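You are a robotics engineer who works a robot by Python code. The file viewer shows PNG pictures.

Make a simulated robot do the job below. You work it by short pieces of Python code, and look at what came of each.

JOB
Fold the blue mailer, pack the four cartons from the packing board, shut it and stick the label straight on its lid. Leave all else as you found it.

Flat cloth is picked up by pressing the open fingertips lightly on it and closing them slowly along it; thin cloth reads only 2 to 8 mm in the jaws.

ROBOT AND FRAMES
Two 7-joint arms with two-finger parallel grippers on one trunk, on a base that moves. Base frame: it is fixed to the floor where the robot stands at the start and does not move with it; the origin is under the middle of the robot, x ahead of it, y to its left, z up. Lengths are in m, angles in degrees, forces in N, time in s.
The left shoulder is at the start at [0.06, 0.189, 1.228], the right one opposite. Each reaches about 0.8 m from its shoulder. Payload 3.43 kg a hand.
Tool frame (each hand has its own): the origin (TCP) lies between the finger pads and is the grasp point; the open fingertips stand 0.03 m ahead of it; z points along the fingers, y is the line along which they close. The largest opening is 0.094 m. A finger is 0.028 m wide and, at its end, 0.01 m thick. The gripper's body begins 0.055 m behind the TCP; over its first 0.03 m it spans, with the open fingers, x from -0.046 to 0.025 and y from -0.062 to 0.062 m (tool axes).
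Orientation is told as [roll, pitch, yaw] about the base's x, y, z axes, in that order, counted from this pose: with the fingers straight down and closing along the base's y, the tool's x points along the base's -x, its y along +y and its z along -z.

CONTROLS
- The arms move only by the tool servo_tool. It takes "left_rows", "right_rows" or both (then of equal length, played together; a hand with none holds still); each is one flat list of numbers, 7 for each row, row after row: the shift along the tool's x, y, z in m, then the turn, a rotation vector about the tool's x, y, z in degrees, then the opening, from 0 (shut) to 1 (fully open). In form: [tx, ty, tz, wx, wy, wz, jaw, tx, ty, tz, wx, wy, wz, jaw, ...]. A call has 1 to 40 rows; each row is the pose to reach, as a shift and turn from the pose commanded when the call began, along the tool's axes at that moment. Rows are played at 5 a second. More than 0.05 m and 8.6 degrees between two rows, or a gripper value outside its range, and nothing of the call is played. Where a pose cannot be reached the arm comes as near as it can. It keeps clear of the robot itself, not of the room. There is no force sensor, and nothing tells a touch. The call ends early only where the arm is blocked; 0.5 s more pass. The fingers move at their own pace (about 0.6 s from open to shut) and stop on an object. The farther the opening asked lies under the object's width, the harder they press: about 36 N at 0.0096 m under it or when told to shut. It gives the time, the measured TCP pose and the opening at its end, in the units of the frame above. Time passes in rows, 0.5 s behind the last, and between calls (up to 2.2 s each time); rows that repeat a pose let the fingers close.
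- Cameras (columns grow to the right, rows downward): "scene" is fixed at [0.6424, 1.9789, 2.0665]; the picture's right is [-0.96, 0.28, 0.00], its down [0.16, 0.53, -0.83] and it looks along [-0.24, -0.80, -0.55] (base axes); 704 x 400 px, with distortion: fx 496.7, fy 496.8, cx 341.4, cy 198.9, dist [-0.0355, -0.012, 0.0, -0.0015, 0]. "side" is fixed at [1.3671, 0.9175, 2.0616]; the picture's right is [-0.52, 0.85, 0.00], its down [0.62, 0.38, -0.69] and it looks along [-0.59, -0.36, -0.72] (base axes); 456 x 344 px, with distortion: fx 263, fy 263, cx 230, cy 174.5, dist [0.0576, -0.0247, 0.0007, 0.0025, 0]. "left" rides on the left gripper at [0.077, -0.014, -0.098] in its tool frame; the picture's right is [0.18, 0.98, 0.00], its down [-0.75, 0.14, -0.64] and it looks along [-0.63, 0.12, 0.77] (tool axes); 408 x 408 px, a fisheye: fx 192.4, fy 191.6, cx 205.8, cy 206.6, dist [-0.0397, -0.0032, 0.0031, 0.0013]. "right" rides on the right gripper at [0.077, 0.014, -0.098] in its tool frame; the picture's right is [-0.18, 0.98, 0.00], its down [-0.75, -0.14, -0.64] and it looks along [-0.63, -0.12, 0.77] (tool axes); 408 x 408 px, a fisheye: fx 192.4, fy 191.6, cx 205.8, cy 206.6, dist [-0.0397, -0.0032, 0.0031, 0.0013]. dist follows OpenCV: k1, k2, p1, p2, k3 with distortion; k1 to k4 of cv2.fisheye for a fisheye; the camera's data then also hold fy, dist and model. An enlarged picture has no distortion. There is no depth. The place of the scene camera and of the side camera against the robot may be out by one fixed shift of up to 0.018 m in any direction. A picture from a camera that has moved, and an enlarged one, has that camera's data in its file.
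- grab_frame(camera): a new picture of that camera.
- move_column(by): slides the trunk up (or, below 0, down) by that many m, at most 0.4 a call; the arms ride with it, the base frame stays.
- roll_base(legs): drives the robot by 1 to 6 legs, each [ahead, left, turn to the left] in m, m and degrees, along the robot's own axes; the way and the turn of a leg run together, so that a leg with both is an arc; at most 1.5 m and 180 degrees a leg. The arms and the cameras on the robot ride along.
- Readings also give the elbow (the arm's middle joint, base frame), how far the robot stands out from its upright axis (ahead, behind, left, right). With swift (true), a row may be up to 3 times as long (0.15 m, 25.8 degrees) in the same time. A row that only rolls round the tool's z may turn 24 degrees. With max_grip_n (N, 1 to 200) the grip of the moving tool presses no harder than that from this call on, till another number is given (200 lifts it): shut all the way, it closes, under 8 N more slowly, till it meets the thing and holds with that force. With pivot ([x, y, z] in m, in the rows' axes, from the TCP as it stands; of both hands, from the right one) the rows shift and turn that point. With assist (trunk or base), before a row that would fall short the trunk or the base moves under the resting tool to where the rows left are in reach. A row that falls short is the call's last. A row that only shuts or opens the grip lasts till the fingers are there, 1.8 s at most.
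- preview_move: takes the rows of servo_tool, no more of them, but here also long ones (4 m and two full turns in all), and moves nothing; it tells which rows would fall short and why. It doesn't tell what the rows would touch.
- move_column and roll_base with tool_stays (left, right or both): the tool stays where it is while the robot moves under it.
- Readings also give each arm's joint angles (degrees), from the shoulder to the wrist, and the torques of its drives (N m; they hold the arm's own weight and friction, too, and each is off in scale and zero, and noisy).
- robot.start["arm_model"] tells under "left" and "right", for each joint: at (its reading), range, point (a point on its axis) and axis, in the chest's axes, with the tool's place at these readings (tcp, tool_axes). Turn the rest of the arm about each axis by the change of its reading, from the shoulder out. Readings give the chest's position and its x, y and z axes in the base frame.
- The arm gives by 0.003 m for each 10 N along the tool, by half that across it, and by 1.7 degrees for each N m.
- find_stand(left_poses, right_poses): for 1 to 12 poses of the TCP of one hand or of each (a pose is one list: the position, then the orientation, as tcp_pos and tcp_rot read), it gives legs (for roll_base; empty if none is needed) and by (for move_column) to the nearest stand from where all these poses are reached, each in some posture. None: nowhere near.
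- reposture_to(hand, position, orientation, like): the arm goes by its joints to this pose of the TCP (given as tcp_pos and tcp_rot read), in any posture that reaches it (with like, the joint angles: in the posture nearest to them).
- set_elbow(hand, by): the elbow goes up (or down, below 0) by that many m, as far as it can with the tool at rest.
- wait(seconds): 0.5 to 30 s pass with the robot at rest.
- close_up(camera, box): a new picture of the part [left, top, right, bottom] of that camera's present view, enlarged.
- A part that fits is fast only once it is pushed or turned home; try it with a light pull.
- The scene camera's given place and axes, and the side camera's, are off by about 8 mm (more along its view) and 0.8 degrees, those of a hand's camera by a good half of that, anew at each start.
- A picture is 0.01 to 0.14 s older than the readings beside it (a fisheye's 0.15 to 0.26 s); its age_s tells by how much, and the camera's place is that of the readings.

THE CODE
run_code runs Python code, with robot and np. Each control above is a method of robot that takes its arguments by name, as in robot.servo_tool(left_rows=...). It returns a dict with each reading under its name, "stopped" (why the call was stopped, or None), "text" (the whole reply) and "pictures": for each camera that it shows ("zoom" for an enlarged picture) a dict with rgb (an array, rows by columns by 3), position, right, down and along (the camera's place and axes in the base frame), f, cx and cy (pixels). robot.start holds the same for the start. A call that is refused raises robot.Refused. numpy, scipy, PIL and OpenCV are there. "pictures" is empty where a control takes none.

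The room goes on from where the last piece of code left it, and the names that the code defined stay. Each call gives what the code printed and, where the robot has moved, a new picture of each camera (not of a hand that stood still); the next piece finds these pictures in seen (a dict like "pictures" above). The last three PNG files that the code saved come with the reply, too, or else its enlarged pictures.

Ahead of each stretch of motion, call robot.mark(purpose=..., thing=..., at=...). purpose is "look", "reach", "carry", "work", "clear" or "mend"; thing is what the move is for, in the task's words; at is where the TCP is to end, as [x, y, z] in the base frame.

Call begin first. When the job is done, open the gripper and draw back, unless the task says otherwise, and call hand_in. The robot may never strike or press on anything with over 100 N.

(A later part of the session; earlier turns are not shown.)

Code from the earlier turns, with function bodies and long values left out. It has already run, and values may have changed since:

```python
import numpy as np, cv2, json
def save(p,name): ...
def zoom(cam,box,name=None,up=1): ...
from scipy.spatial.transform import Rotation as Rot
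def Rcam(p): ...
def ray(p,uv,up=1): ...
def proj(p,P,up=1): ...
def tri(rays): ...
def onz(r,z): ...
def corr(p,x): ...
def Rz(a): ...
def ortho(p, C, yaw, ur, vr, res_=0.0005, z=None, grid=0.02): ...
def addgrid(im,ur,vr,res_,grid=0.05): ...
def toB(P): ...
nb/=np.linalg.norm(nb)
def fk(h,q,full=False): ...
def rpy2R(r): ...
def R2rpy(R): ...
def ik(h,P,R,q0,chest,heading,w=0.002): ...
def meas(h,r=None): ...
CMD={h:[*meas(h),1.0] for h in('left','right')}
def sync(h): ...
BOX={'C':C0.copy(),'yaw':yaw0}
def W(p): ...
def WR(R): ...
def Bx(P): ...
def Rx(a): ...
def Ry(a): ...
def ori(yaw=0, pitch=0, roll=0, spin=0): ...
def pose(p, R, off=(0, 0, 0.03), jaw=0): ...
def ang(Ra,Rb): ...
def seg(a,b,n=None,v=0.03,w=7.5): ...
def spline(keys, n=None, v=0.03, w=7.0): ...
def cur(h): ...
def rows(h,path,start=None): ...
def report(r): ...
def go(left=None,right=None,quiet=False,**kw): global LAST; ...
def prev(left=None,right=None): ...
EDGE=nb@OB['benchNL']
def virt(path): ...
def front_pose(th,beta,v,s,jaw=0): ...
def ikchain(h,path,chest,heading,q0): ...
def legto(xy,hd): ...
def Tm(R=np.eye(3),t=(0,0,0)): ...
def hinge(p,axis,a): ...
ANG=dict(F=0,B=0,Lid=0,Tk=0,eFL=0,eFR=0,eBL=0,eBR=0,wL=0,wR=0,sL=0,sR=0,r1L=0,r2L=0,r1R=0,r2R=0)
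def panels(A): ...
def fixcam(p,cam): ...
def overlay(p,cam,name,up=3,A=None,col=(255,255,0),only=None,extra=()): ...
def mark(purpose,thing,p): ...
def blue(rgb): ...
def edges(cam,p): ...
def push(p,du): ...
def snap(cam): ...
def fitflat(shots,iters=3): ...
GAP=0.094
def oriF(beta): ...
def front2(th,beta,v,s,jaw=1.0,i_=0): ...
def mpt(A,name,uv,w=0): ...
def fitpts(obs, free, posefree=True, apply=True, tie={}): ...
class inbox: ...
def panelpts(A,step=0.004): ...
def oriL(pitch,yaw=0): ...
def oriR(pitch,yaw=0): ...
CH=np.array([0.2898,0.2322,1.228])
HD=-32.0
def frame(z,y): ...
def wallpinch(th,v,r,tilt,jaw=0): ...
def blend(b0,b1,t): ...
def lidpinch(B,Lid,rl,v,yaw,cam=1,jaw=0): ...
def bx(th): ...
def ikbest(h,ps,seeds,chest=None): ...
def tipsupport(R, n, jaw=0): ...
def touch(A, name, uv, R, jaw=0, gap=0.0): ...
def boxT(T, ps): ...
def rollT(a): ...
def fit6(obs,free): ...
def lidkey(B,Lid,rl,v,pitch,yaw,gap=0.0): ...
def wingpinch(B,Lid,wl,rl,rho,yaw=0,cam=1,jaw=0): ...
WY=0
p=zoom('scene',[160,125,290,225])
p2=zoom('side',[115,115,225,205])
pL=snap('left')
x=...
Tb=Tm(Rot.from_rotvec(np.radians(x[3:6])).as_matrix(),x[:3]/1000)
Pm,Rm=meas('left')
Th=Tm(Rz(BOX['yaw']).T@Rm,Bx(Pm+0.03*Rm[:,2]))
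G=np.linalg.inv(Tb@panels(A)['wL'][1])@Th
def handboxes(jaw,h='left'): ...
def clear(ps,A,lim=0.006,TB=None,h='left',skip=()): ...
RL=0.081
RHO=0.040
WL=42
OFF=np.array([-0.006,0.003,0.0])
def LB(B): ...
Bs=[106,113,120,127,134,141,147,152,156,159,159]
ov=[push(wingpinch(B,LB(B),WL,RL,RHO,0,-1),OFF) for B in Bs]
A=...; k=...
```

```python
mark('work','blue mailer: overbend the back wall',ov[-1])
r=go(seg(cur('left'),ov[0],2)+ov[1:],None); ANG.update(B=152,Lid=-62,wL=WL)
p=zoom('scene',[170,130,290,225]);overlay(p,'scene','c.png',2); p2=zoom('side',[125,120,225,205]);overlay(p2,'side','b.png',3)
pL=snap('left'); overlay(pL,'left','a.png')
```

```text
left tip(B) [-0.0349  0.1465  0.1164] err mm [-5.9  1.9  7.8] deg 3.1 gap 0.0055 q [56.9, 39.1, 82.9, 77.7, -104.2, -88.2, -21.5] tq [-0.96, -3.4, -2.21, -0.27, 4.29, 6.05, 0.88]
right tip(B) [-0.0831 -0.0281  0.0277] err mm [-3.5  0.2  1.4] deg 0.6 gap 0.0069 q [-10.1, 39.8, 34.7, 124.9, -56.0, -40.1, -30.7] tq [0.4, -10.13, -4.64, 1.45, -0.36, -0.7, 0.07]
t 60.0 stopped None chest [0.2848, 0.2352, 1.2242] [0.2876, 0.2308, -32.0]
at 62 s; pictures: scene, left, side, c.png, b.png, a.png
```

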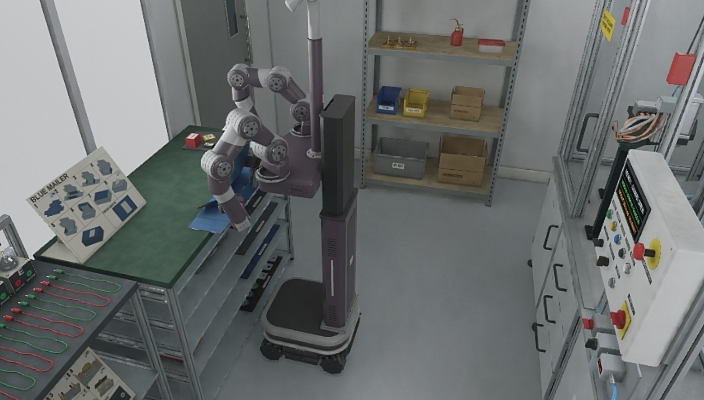

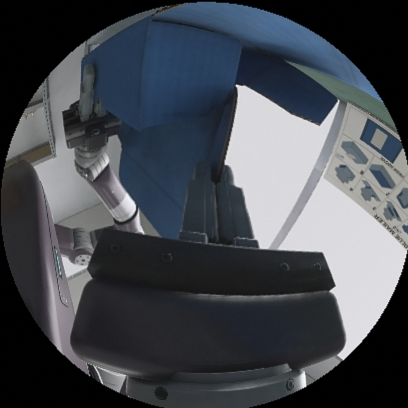

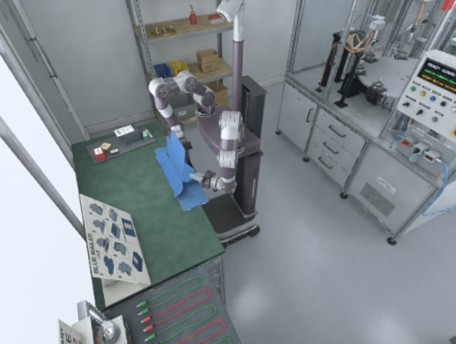

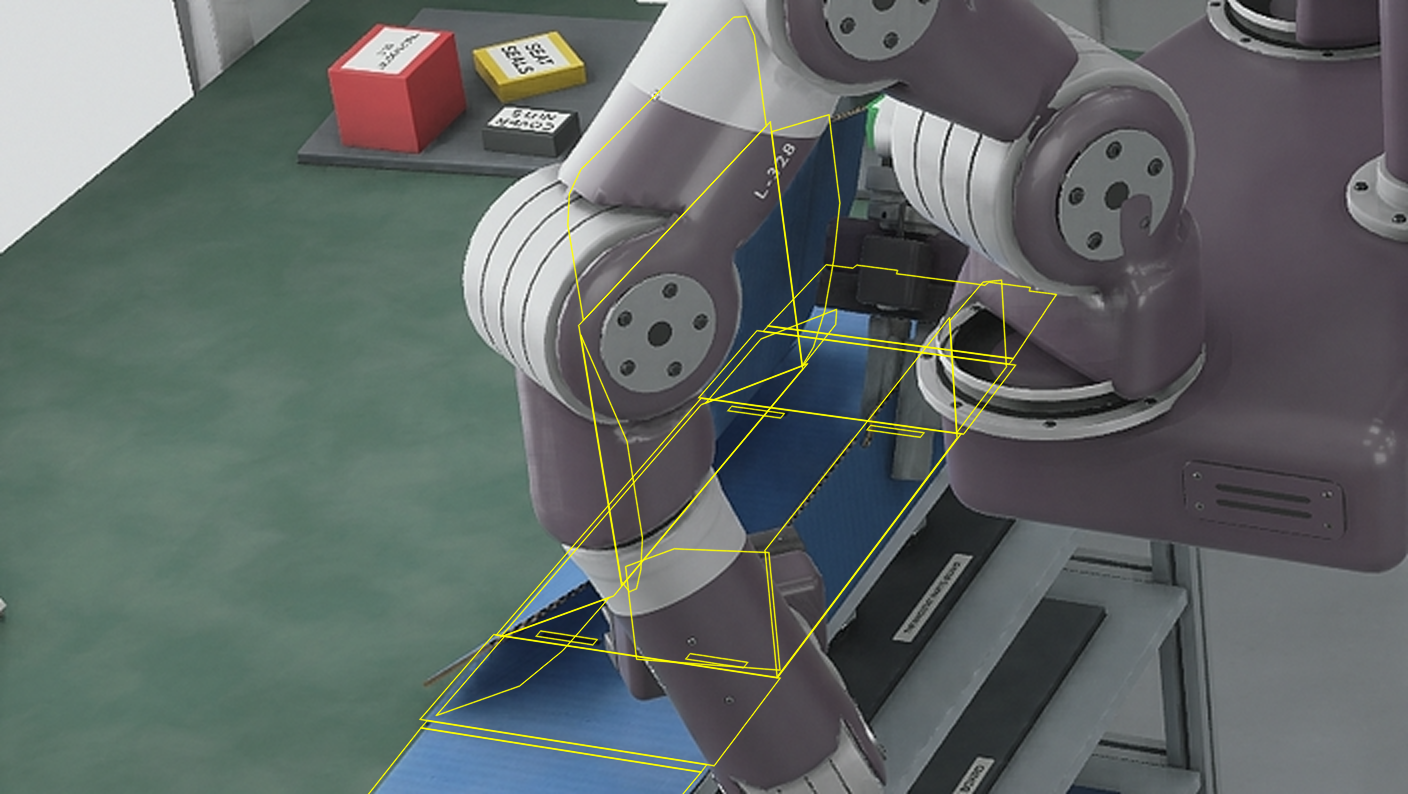

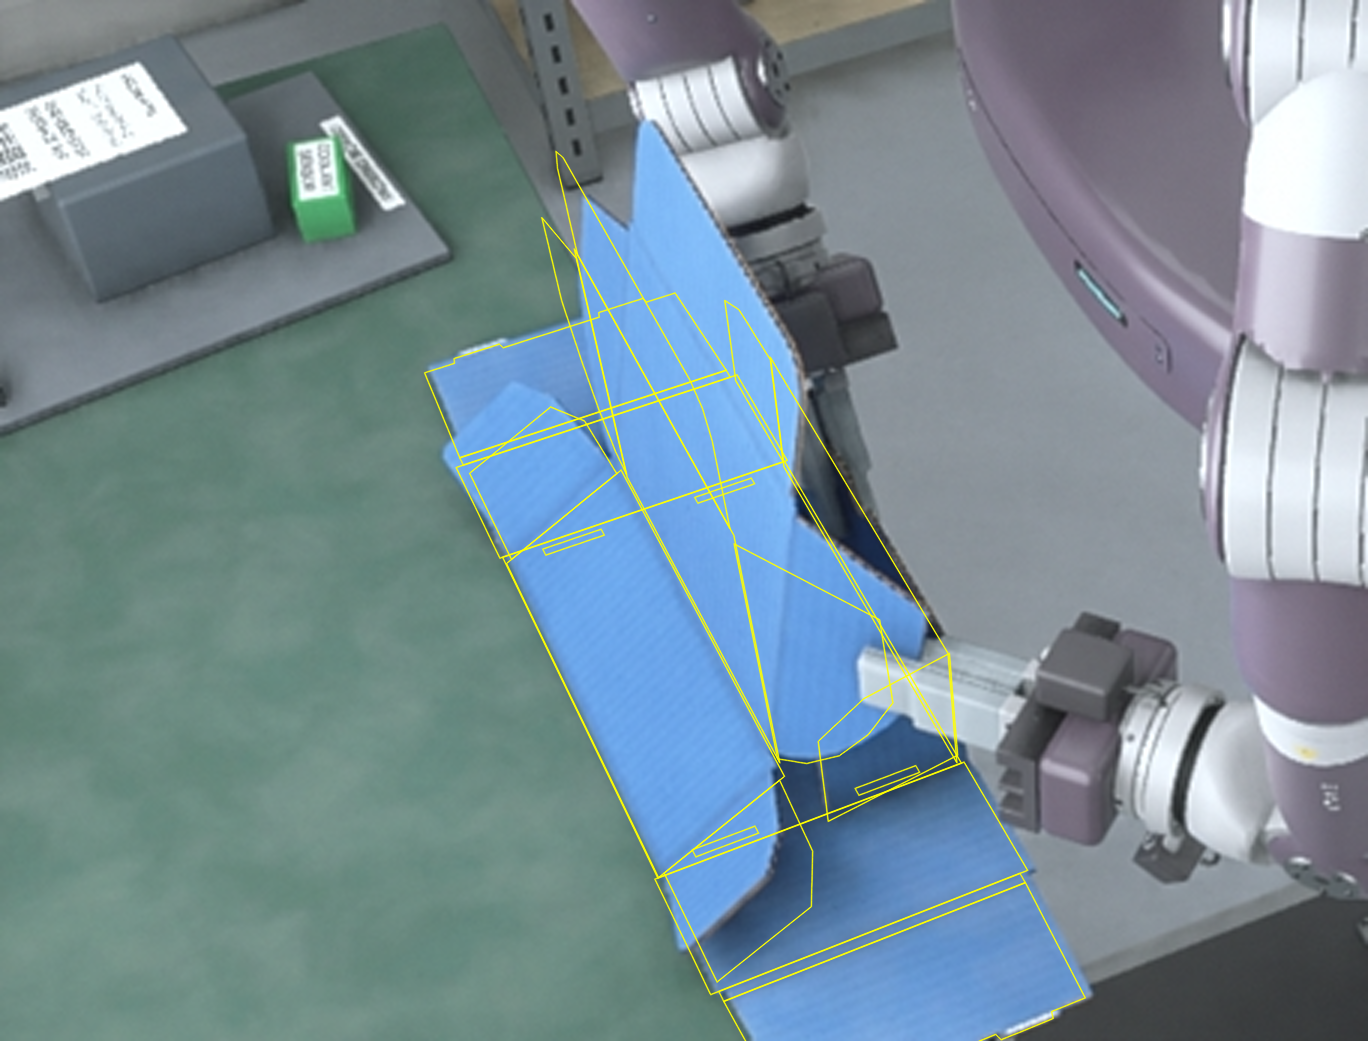

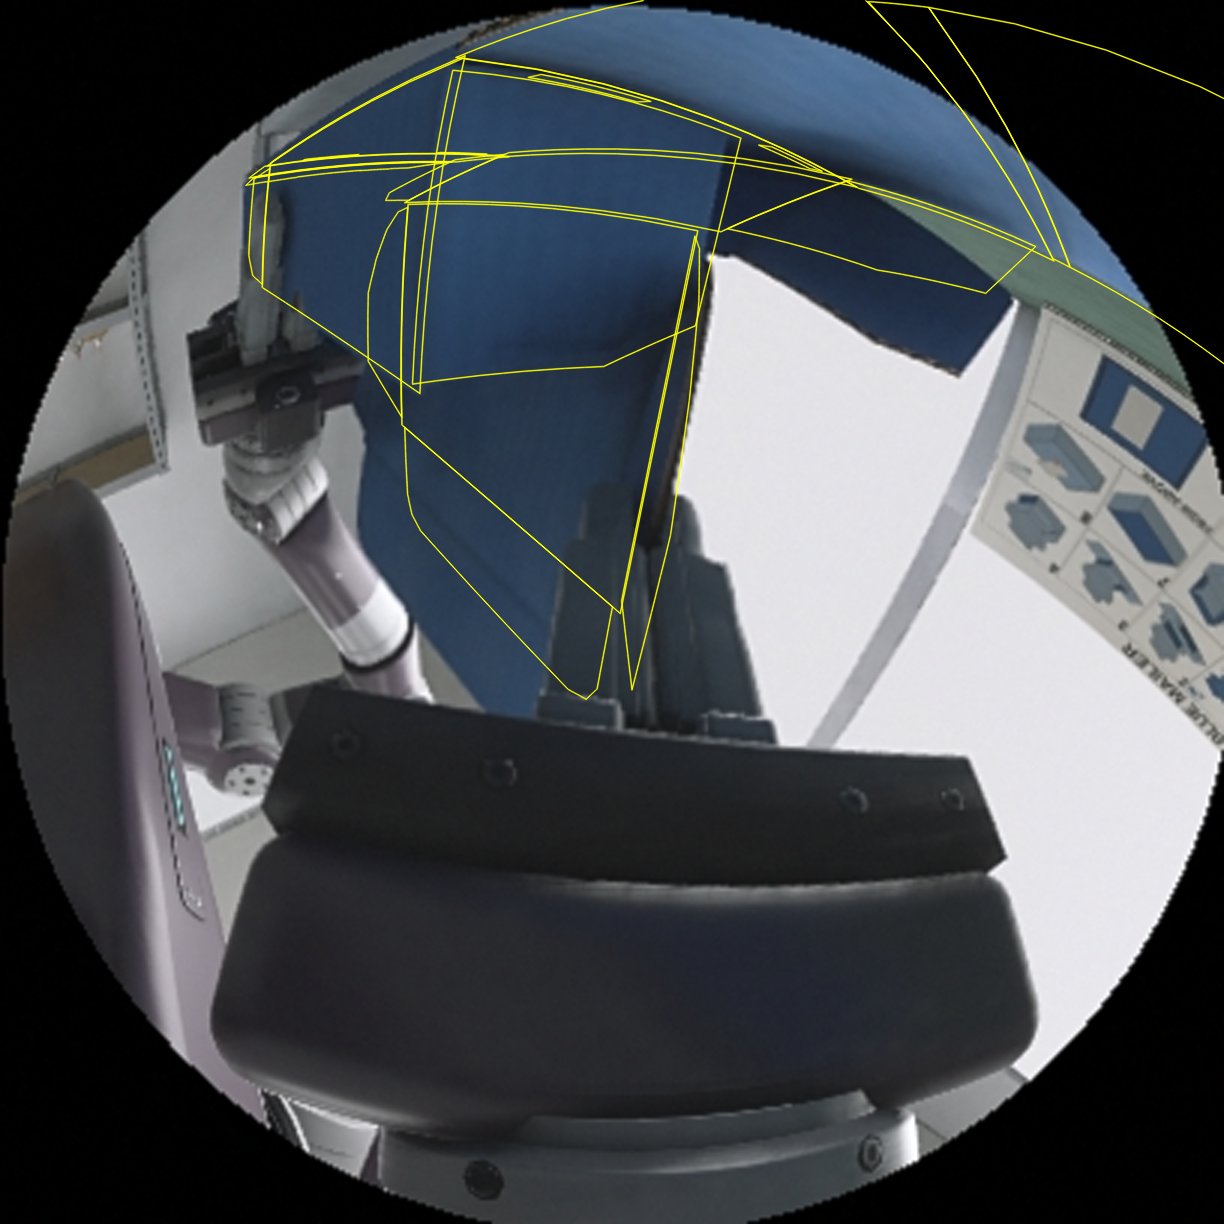

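```python
ret=[push(wingpinch(B,L,WL,RL,RHO,0,-1),OFF*f) for B,L,f in((150,-58,1),(141,-50,1),(131,-43,.9),(120,-37,.7),(109,-31,.5),(98,-26,.3),(88,-21,.1),(80,-18,0),(76,-16,0))]
rel=wingpinch(76,-16,WL-3,RL,RHO+0.004,0,-1,0.35)
out=wingpinch(76,-16,WL-5,RL-0.005,0.085,0,-1,0.35)
nxt=pose((0.125,0.215,0.11),oriL(55,8),jaw=0.1)
pl=ret+[(ret[-1][0],ret[-1][1],0.3)]+spline([rel,out,nxt],v=0.025,w=7.5)
A={**ANG,'B':76,'Lid':-16,'wL':35}
for k in pl[len(ret)+1:]: print(clear(k,A,0.008),end=' ')
print(prev(pl,None))
mark('clear','blue mailer: let the back wall spring back',nxt)
r=go(pl,None); ANG.update(B=76,Lid=-16,wL=35)
p=zoom('scene',[160,130,280,225]);overlay(p,'scene','c.png',2); p2=zoom('side',[115,120,215,205]);overlay(p2,'side','b.png',3)
pL=snap('left'); overlay(pL,'left','a.png')
```

```text
{} {} {} {} {} {} {} {} {} every row is in reach
left tip(B) [0.1263 0.2143 0.1106] err mm [ 1.4 -0.7  0.6] deg 0.2 gap 0.0085 q [30.8, 41.9, 41.3, 66.7, -126.1, -69.9, 29.8] tq [1.06, -14.26, -7.28, -1.9, 0.84, -0.78, -0.31]
right tip(B) [-0.0779 -0.0277  0.0272] err mm [2.  0.5 0.9] deg 0.3 gap 0.0069 q [-9.9, 39.7, 34.8, 125.1, -56.0, -40.3, -30.8] tq [-0.06, -9.69, -4.23, 1.27, -0.11, -0.36, 0.1]
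t 66.8 stopped None chest [0.2912, 0.2335, 1.2245] [0.2876, 0.2308, -32.0]
at 67 s; pictures: scene, left, side, c.png, b.png, a.png
```

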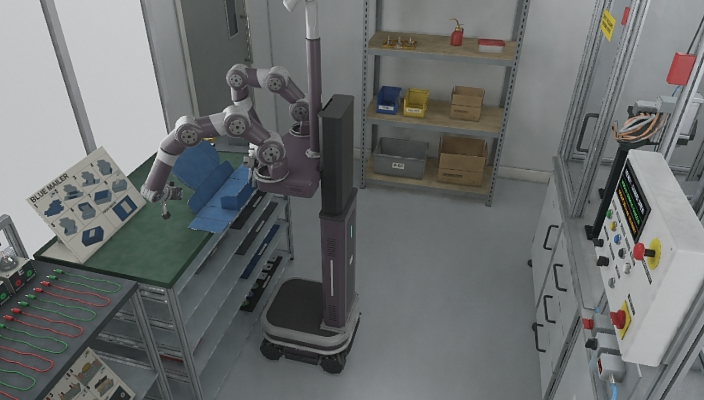

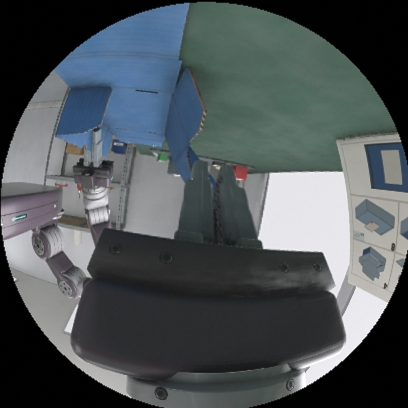

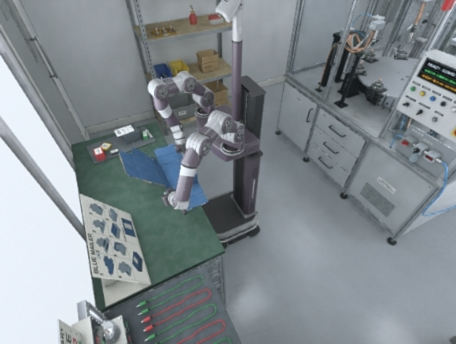

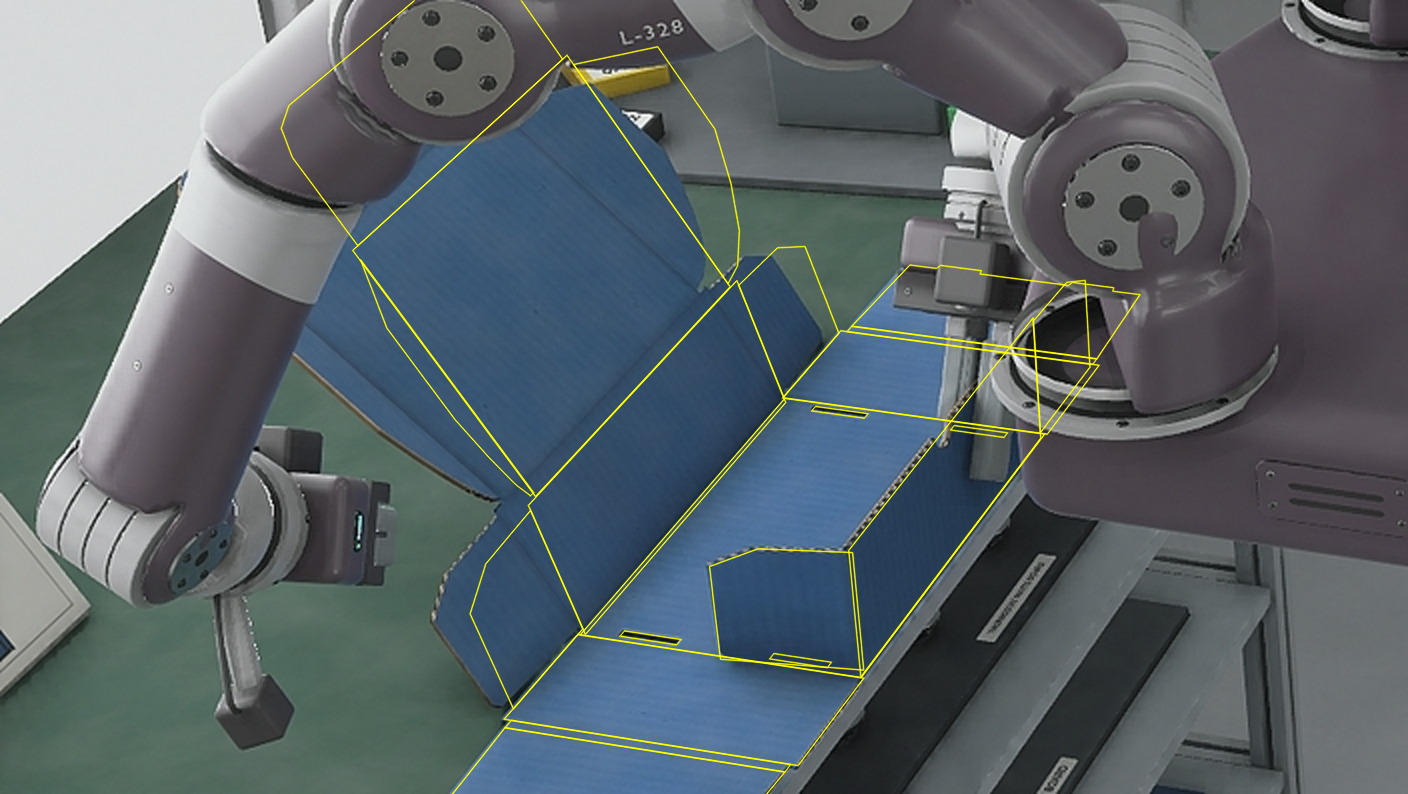

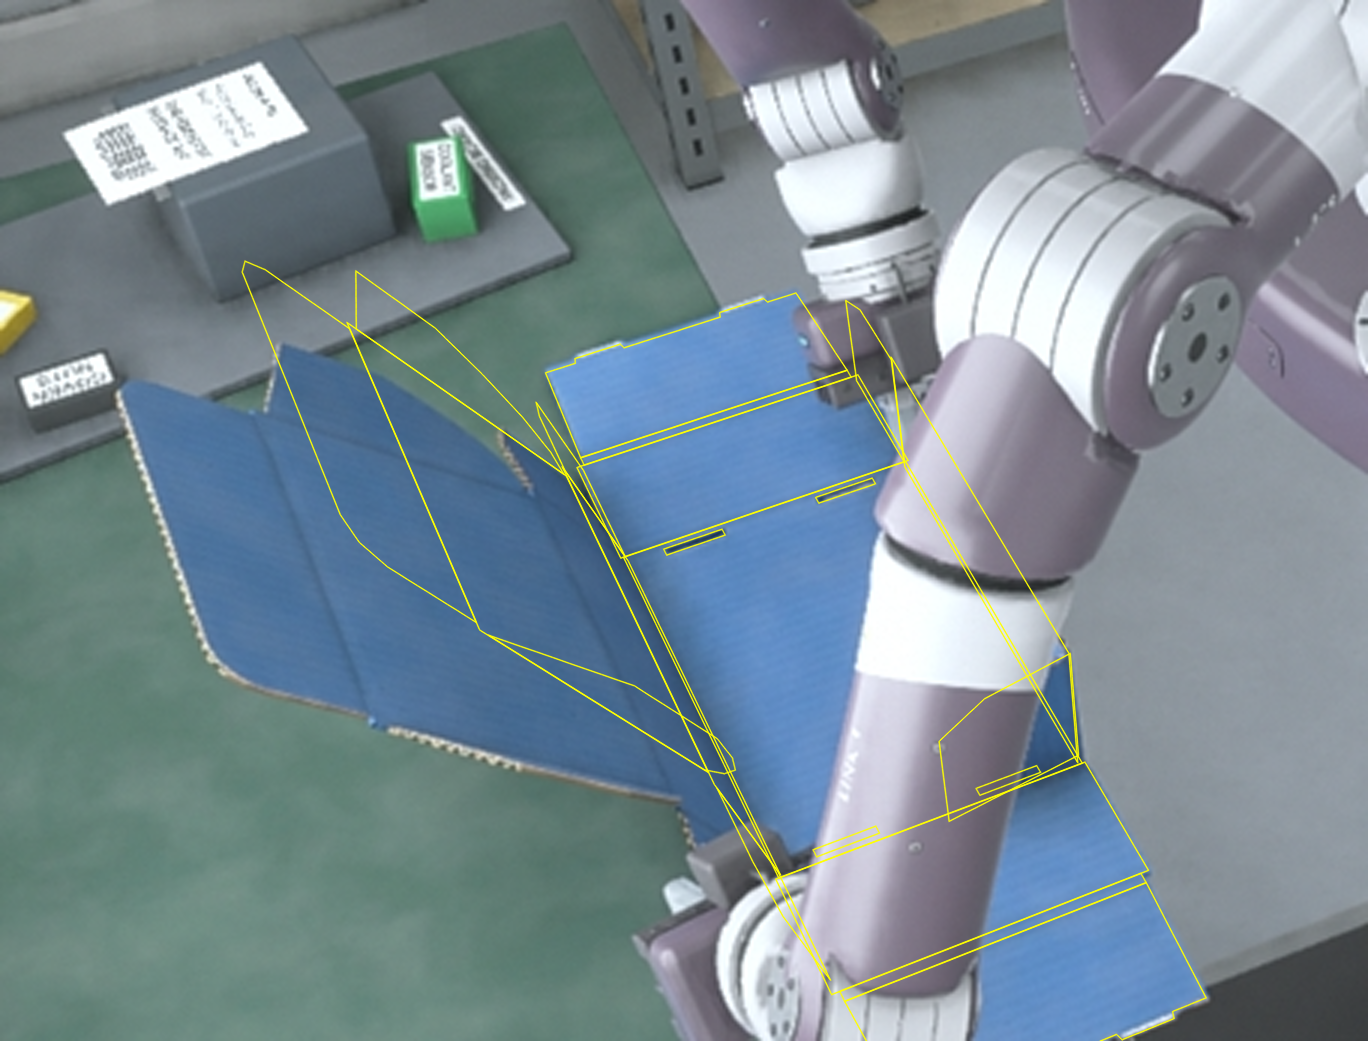

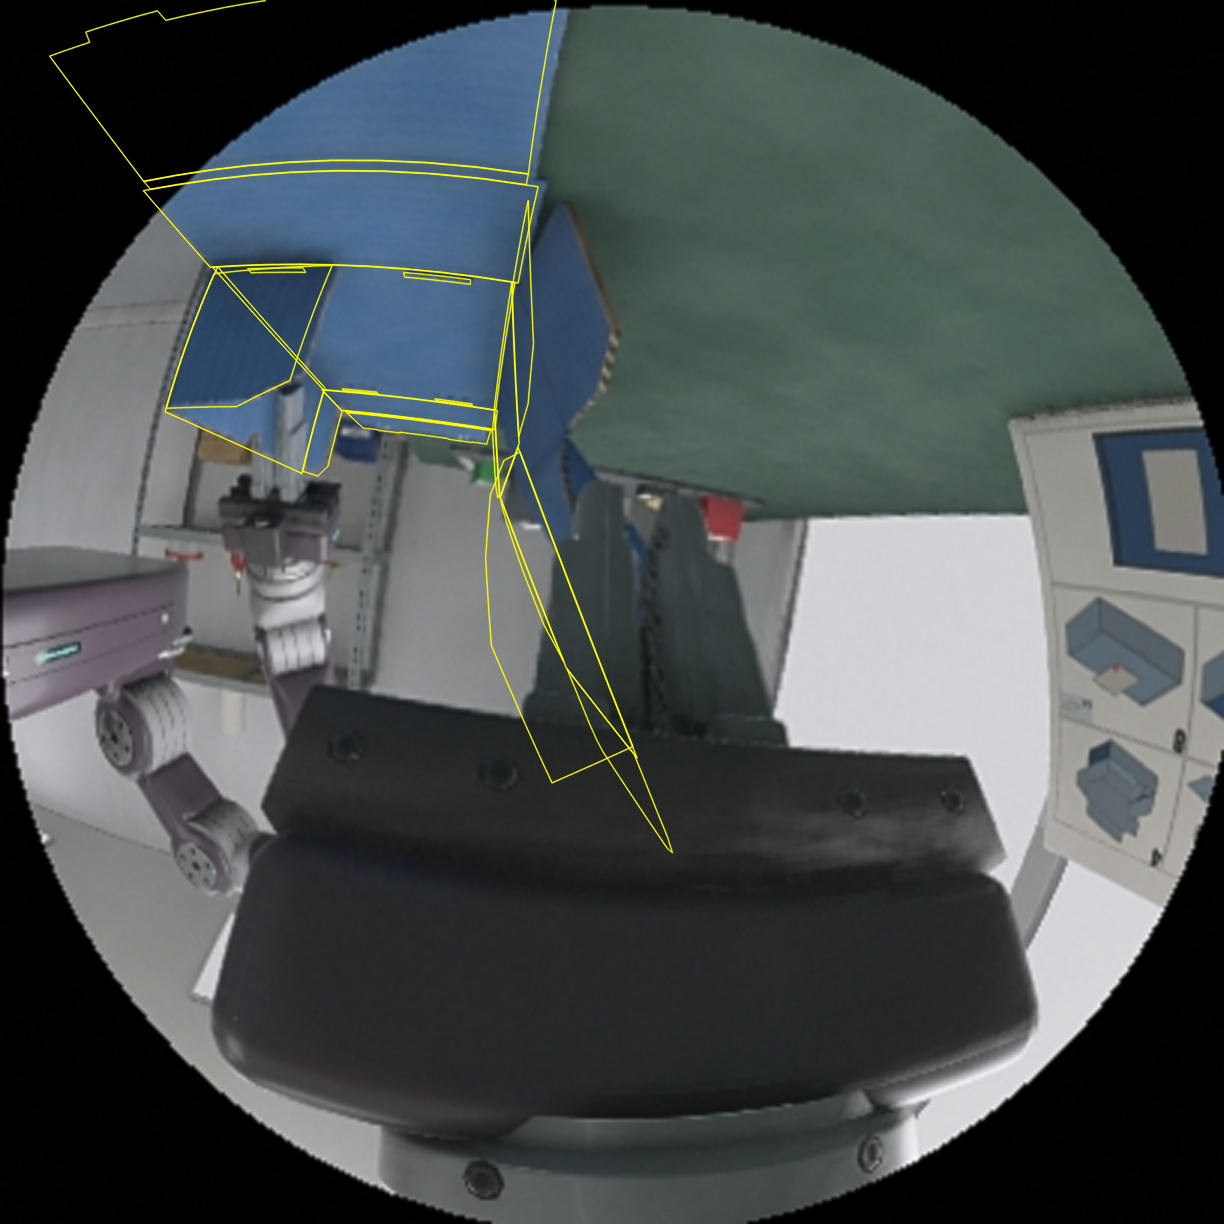

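```python
ANG.update(B=65,Lid=-25,eBL=-8,eBR=-8)
fitpts([(p,'scene',2,[('base',(.042,.116),(650,638)),('base',(.042,-.116),(839,411)),('F',(-.156,.12),(848,548)),('eFL',(-.139,.194),(708,565)),('Lid',(.157,.112),(501,500)),('Lid',(.157,-.112),(701,290)),('eBL',(.139,.194),(433,616)),('eBL',(.082,.194),(494,706)),('eBR',(.139,-.194),(772,255)),('wR',(.28,-.181),(590,84)),('wR',(.225,-.181),(662,148))]),
 (p2,'side',3,[('base',(.042,-.116),(694,542)),('iL',(-.073,.283),(1207,998)),('iR',(.073,-.283),(546,373)),('Lid',(.31,.112),(371,722)),('Lid',(.31,-.112),(252,412)),('Lid',(.157,.112),(682,800)),('wR',(.28,-.181),(282,344)),('wL',(.28,.181),(521,765)),('Tk',(.377,-.101),(122,386))]),
 (pL,'left',3,[('eBL',(.139,.194),(612,338)),('eBL',(.082,.194),(562,205)),('Lid',(.157,.112),(564,436))])],['F','B','Lid','wL','wR','eBL','eBR','eFL','Tk'])
overlay(p,'scene','c.png',2);overlay(p2,'side','b.png',3)
```

```text
pose [  0.5805   0.056  -31.0061] {'F': np.float64(87.2), 'B': np.float64(62.2), 'Lid': np.float64(-18.8), 'wL': np.float64(33.5), 'wR': np.float64(-0.0), 'eBL': np.float64(-7.6), 'eBR': np.float64(-6.5), 'eFL': np.float64(80.0), 'Tk': np.float64(-0.7)} res mm [-0.7 -0.4 -0.1  0.4 -0.2  1.1  0.1  0.1  1.7  0.9  0.1  1.3 -1.   3.2  1.1  3.3  0.   0.1  0.  -0.6  1.5  1.8 -0.3 -0.1 -1.5  0.2 -0.6 -0.4  1.5  1.7  0.3
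 -0.6 -5.  -2.4 -2.8 -0.3 -1.2 -0.2 -0.8 -0.4 -0.1 -1.9 -0.6 -3.  -1.   2.1]
at 67 s; pictures: c.png, b.png
```

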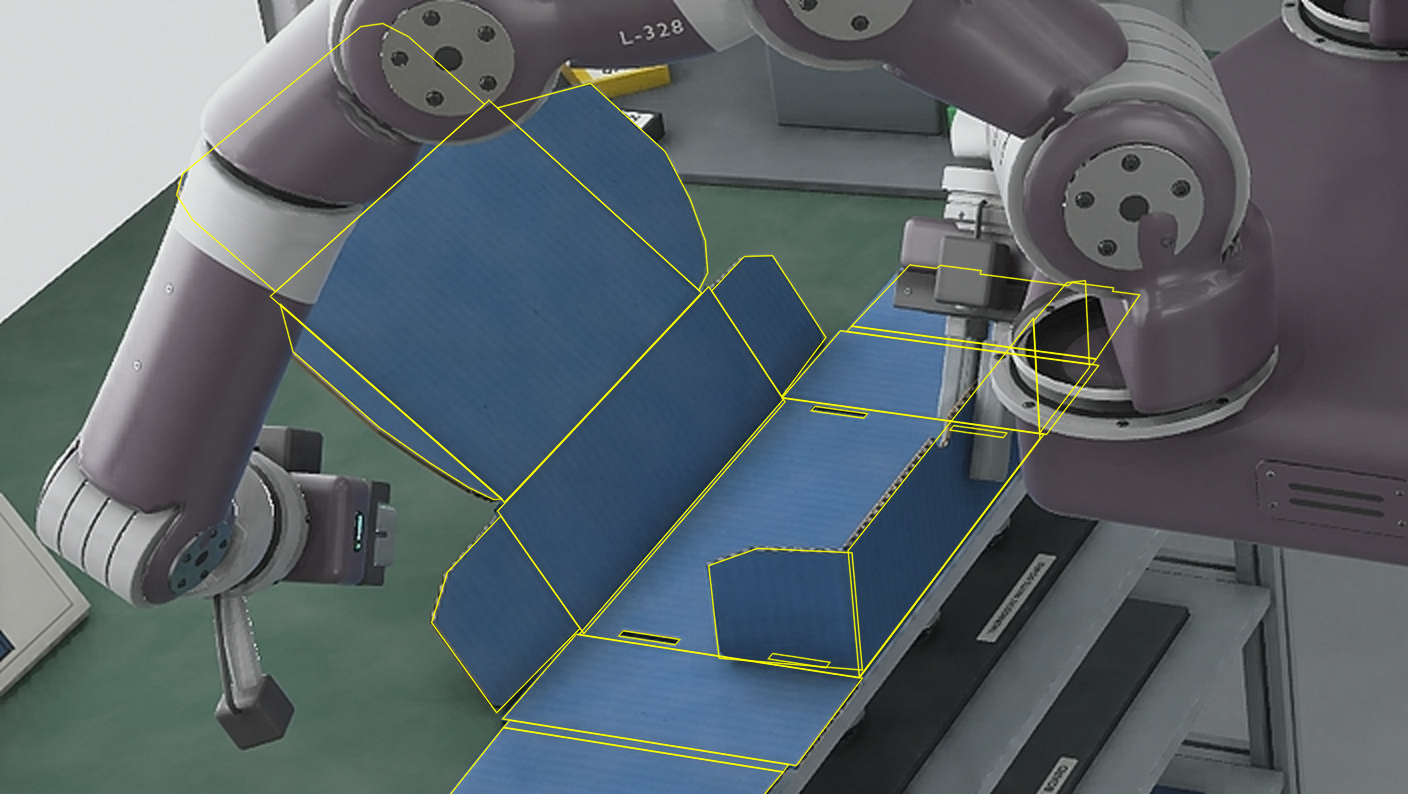

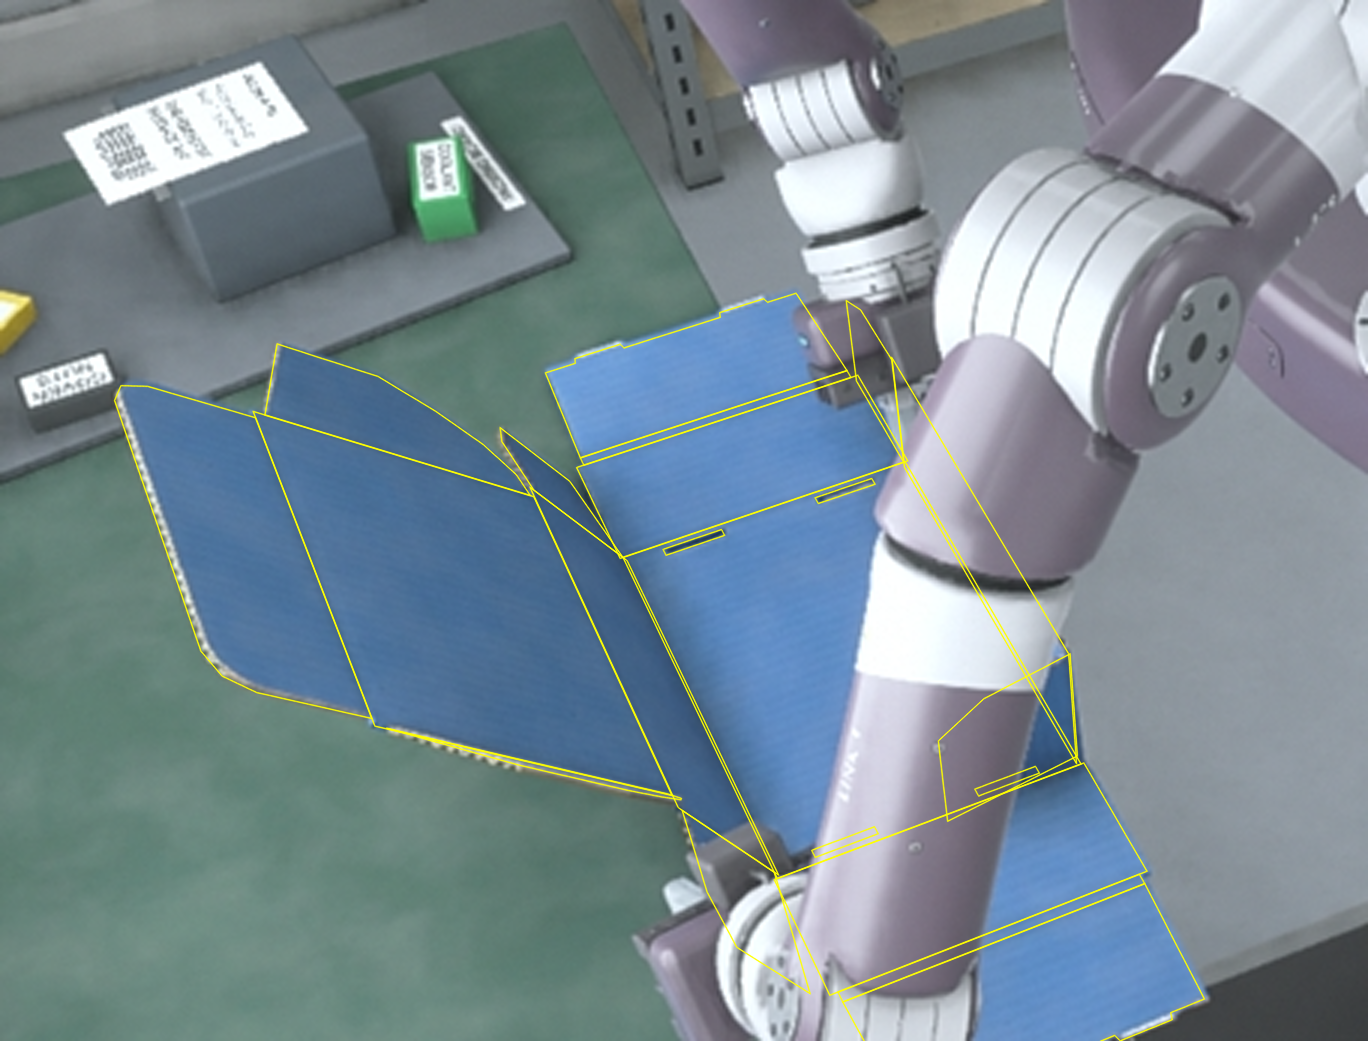

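```python
RE=oriL(48,-6)
PH=[(-7,62,0.012),(4,63,0.006),(18,64,0.002),(34,65,0),(50,65,-.001),(66,64,-.0015),(82,63,-.0015),(98,60,-.0015),(114,56,-.0015),(130,52,-.0015),(146,47,-.0015),(160,42,-.0015),(172,38,-.001),(178,33,-.001)]
ear=[]
for ph,B,g in PH:
    A={**ANG,'B':B,'eBL':ph,'Lid':-20}; ps=touch(A,'eBL',(0.0785+0.036,0.12+0.047),RE,gap=g); ear.append(ps)
    print(ph,np.round(Bx(ps[0]+0.03*ps[1][:,2]),3),clear(ps,A,0.006))
app=spline([cur('left'),pose((0.142,0.205,0.06),oriL(50,0)),push(ear[0],(0.008,0.008,0.003)),ear[0]],v=0.022)
for k in app: print(clear(k,ANG,0.006),end=' ')
back=[touch({**ANG,'B':B,'eBL':ph},'eBL',(0.0785+r_,0.12+0.047),R_,gap=0) for ph,B,r_,R_ in((160,42,0.038,RE),(135,52,0.042,RE),(108,59,0.048,oriL(46,-4)))]
print(prev(app+ear[1:]+back,None))
```

```text
-7 [0.123 0.173 0.011] {'eBL/tip': 3.6, 'eBL/fing': -4.3, 'table/tip': 3.6}
4 [0.11  0.176 0.018] {'eBL/tip': 1.8, 'eBL/fing': -3.3}
18 [0.095 0.174 0.025] {'eBL/tip': 2.1, 'eBL/fing': -1.1}
34 [0.082 0.168 0.031] {'eBL/tip': 0.3, 'eBL/fing': 3.0}
50 [0.072 0.159 0.036] {'eBL/tip': -0.4}
66 [0.065 0.148 0.039] {'eBL/tip': -1.7}
82 [0.055 0.136 0.041] {'eBL/tip': -1.5}
98 [0.049 0.124 0.043] {'eBL/tip': -1.2}
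114 [0.054 0.111 0.042] {'eBL/tip': -1.0}
130 [0.063 0.099 0.04 ] {'eBL/tip': -1.0}
146 [0.073 0.076 0.049] {'eBL/tip': -0.8}
160 [0.084 0.068 0.045] {'eBL/tip': -0.7, 'wL/body': 5.7}
172 [0.092 0.065 0.037] {'eBL/tip': -0.3, 'wL/body': 3.0}
178 [0.097 0.065 0.03 ] {'B/tip': 2.7, 'eBL/tip': -0.3, 'wL/body': 3.6}
{} {} {} {} {'eBL/fing': 3.9} {'eBL/tip': 3.2, 'eBL/fing': -4.7, 'table/tip': 3.6} every row is in reach
at 67 s; pictures: scene, side
```

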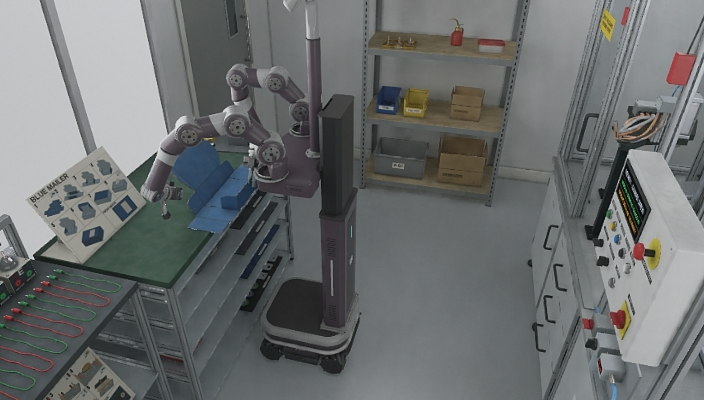

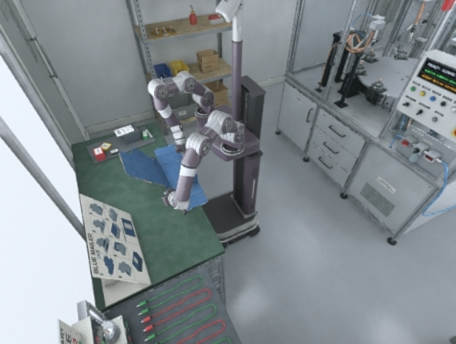

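```python
import inspect
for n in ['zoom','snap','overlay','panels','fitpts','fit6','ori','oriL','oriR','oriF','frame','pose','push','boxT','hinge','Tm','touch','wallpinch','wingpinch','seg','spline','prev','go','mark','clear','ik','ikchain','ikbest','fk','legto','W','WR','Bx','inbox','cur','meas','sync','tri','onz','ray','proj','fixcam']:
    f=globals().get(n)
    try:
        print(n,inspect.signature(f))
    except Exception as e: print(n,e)
print(ANG,BOX)
for nm,L in (('app',app),('ear',ear),('back',back)):
    print(nm,len(L))
    for p in L: print(np.round(Bx(p[0]+p[1]@np.array([0,0,.03])),4),round(p[2],3))
```

```text
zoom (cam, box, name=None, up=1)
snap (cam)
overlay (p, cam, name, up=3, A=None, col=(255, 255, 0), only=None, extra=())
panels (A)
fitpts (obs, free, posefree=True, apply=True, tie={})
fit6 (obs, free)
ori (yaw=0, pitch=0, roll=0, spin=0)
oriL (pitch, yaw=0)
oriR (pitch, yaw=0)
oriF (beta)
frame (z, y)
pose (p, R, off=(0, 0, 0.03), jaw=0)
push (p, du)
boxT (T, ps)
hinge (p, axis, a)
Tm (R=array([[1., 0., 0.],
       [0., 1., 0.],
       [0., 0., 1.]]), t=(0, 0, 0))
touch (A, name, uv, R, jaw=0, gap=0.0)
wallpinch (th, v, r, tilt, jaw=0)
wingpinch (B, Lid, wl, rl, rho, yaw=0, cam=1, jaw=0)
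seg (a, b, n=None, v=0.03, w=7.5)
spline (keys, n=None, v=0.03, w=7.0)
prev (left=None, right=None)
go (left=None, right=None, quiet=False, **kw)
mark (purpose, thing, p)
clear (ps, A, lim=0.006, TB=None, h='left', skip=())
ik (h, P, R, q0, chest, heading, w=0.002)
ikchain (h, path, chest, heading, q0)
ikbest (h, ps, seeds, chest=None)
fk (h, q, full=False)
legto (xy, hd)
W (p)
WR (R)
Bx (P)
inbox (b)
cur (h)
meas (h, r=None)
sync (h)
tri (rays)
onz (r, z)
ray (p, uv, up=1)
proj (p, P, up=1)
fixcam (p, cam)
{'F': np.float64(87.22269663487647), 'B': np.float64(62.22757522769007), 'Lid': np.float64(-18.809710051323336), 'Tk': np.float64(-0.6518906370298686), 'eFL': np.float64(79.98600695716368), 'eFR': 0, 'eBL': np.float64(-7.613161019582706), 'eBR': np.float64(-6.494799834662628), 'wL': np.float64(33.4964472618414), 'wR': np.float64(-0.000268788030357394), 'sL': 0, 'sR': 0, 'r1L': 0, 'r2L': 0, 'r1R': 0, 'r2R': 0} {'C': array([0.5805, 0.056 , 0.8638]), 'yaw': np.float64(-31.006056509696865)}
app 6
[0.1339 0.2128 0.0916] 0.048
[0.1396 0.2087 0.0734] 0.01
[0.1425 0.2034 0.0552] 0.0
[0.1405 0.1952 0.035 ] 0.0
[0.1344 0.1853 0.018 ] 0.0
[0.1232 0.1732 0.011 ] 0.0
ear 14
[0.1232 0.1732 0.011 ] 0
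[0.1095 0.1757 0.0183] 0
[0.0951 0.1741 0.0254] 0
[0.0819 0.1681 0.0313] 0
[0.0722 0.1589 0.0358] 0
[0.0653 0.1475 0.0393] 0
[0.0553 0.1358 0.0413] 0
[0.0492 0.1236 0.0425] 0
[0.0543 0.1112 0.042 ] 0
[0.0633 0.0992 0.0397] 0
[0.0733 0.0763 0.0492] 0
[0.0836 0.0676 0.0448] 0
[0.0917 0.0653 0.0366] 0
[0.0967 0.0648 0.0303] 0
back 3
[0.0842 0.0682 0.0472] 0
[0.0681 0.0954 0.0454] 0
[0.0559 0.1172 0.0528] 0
at 67 s; pictures: none, as the robot has not moved
```

```python
p1=zoom('scene',[160,130,280,225],'a.png',2)
p2=zoom('side',[115,120,215,205],'b.png',3)
p3=snap('scene')
from PIL import Image
Image.fromarray(p3['rgb']).resize((1408,800)).save('c.png')
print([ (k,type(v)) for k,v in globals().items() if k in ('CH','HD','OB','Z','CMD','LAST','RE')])
print(CH,HD)
```

```text
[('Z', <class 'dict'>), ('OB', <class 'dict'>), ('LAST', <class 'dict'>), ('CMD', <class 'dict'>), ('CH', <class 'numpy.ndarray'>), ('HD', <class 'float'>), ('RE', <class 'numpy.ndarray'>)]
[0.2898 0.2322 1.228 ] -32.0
at 67 s; pictures: a.png, b.png, c.png
```

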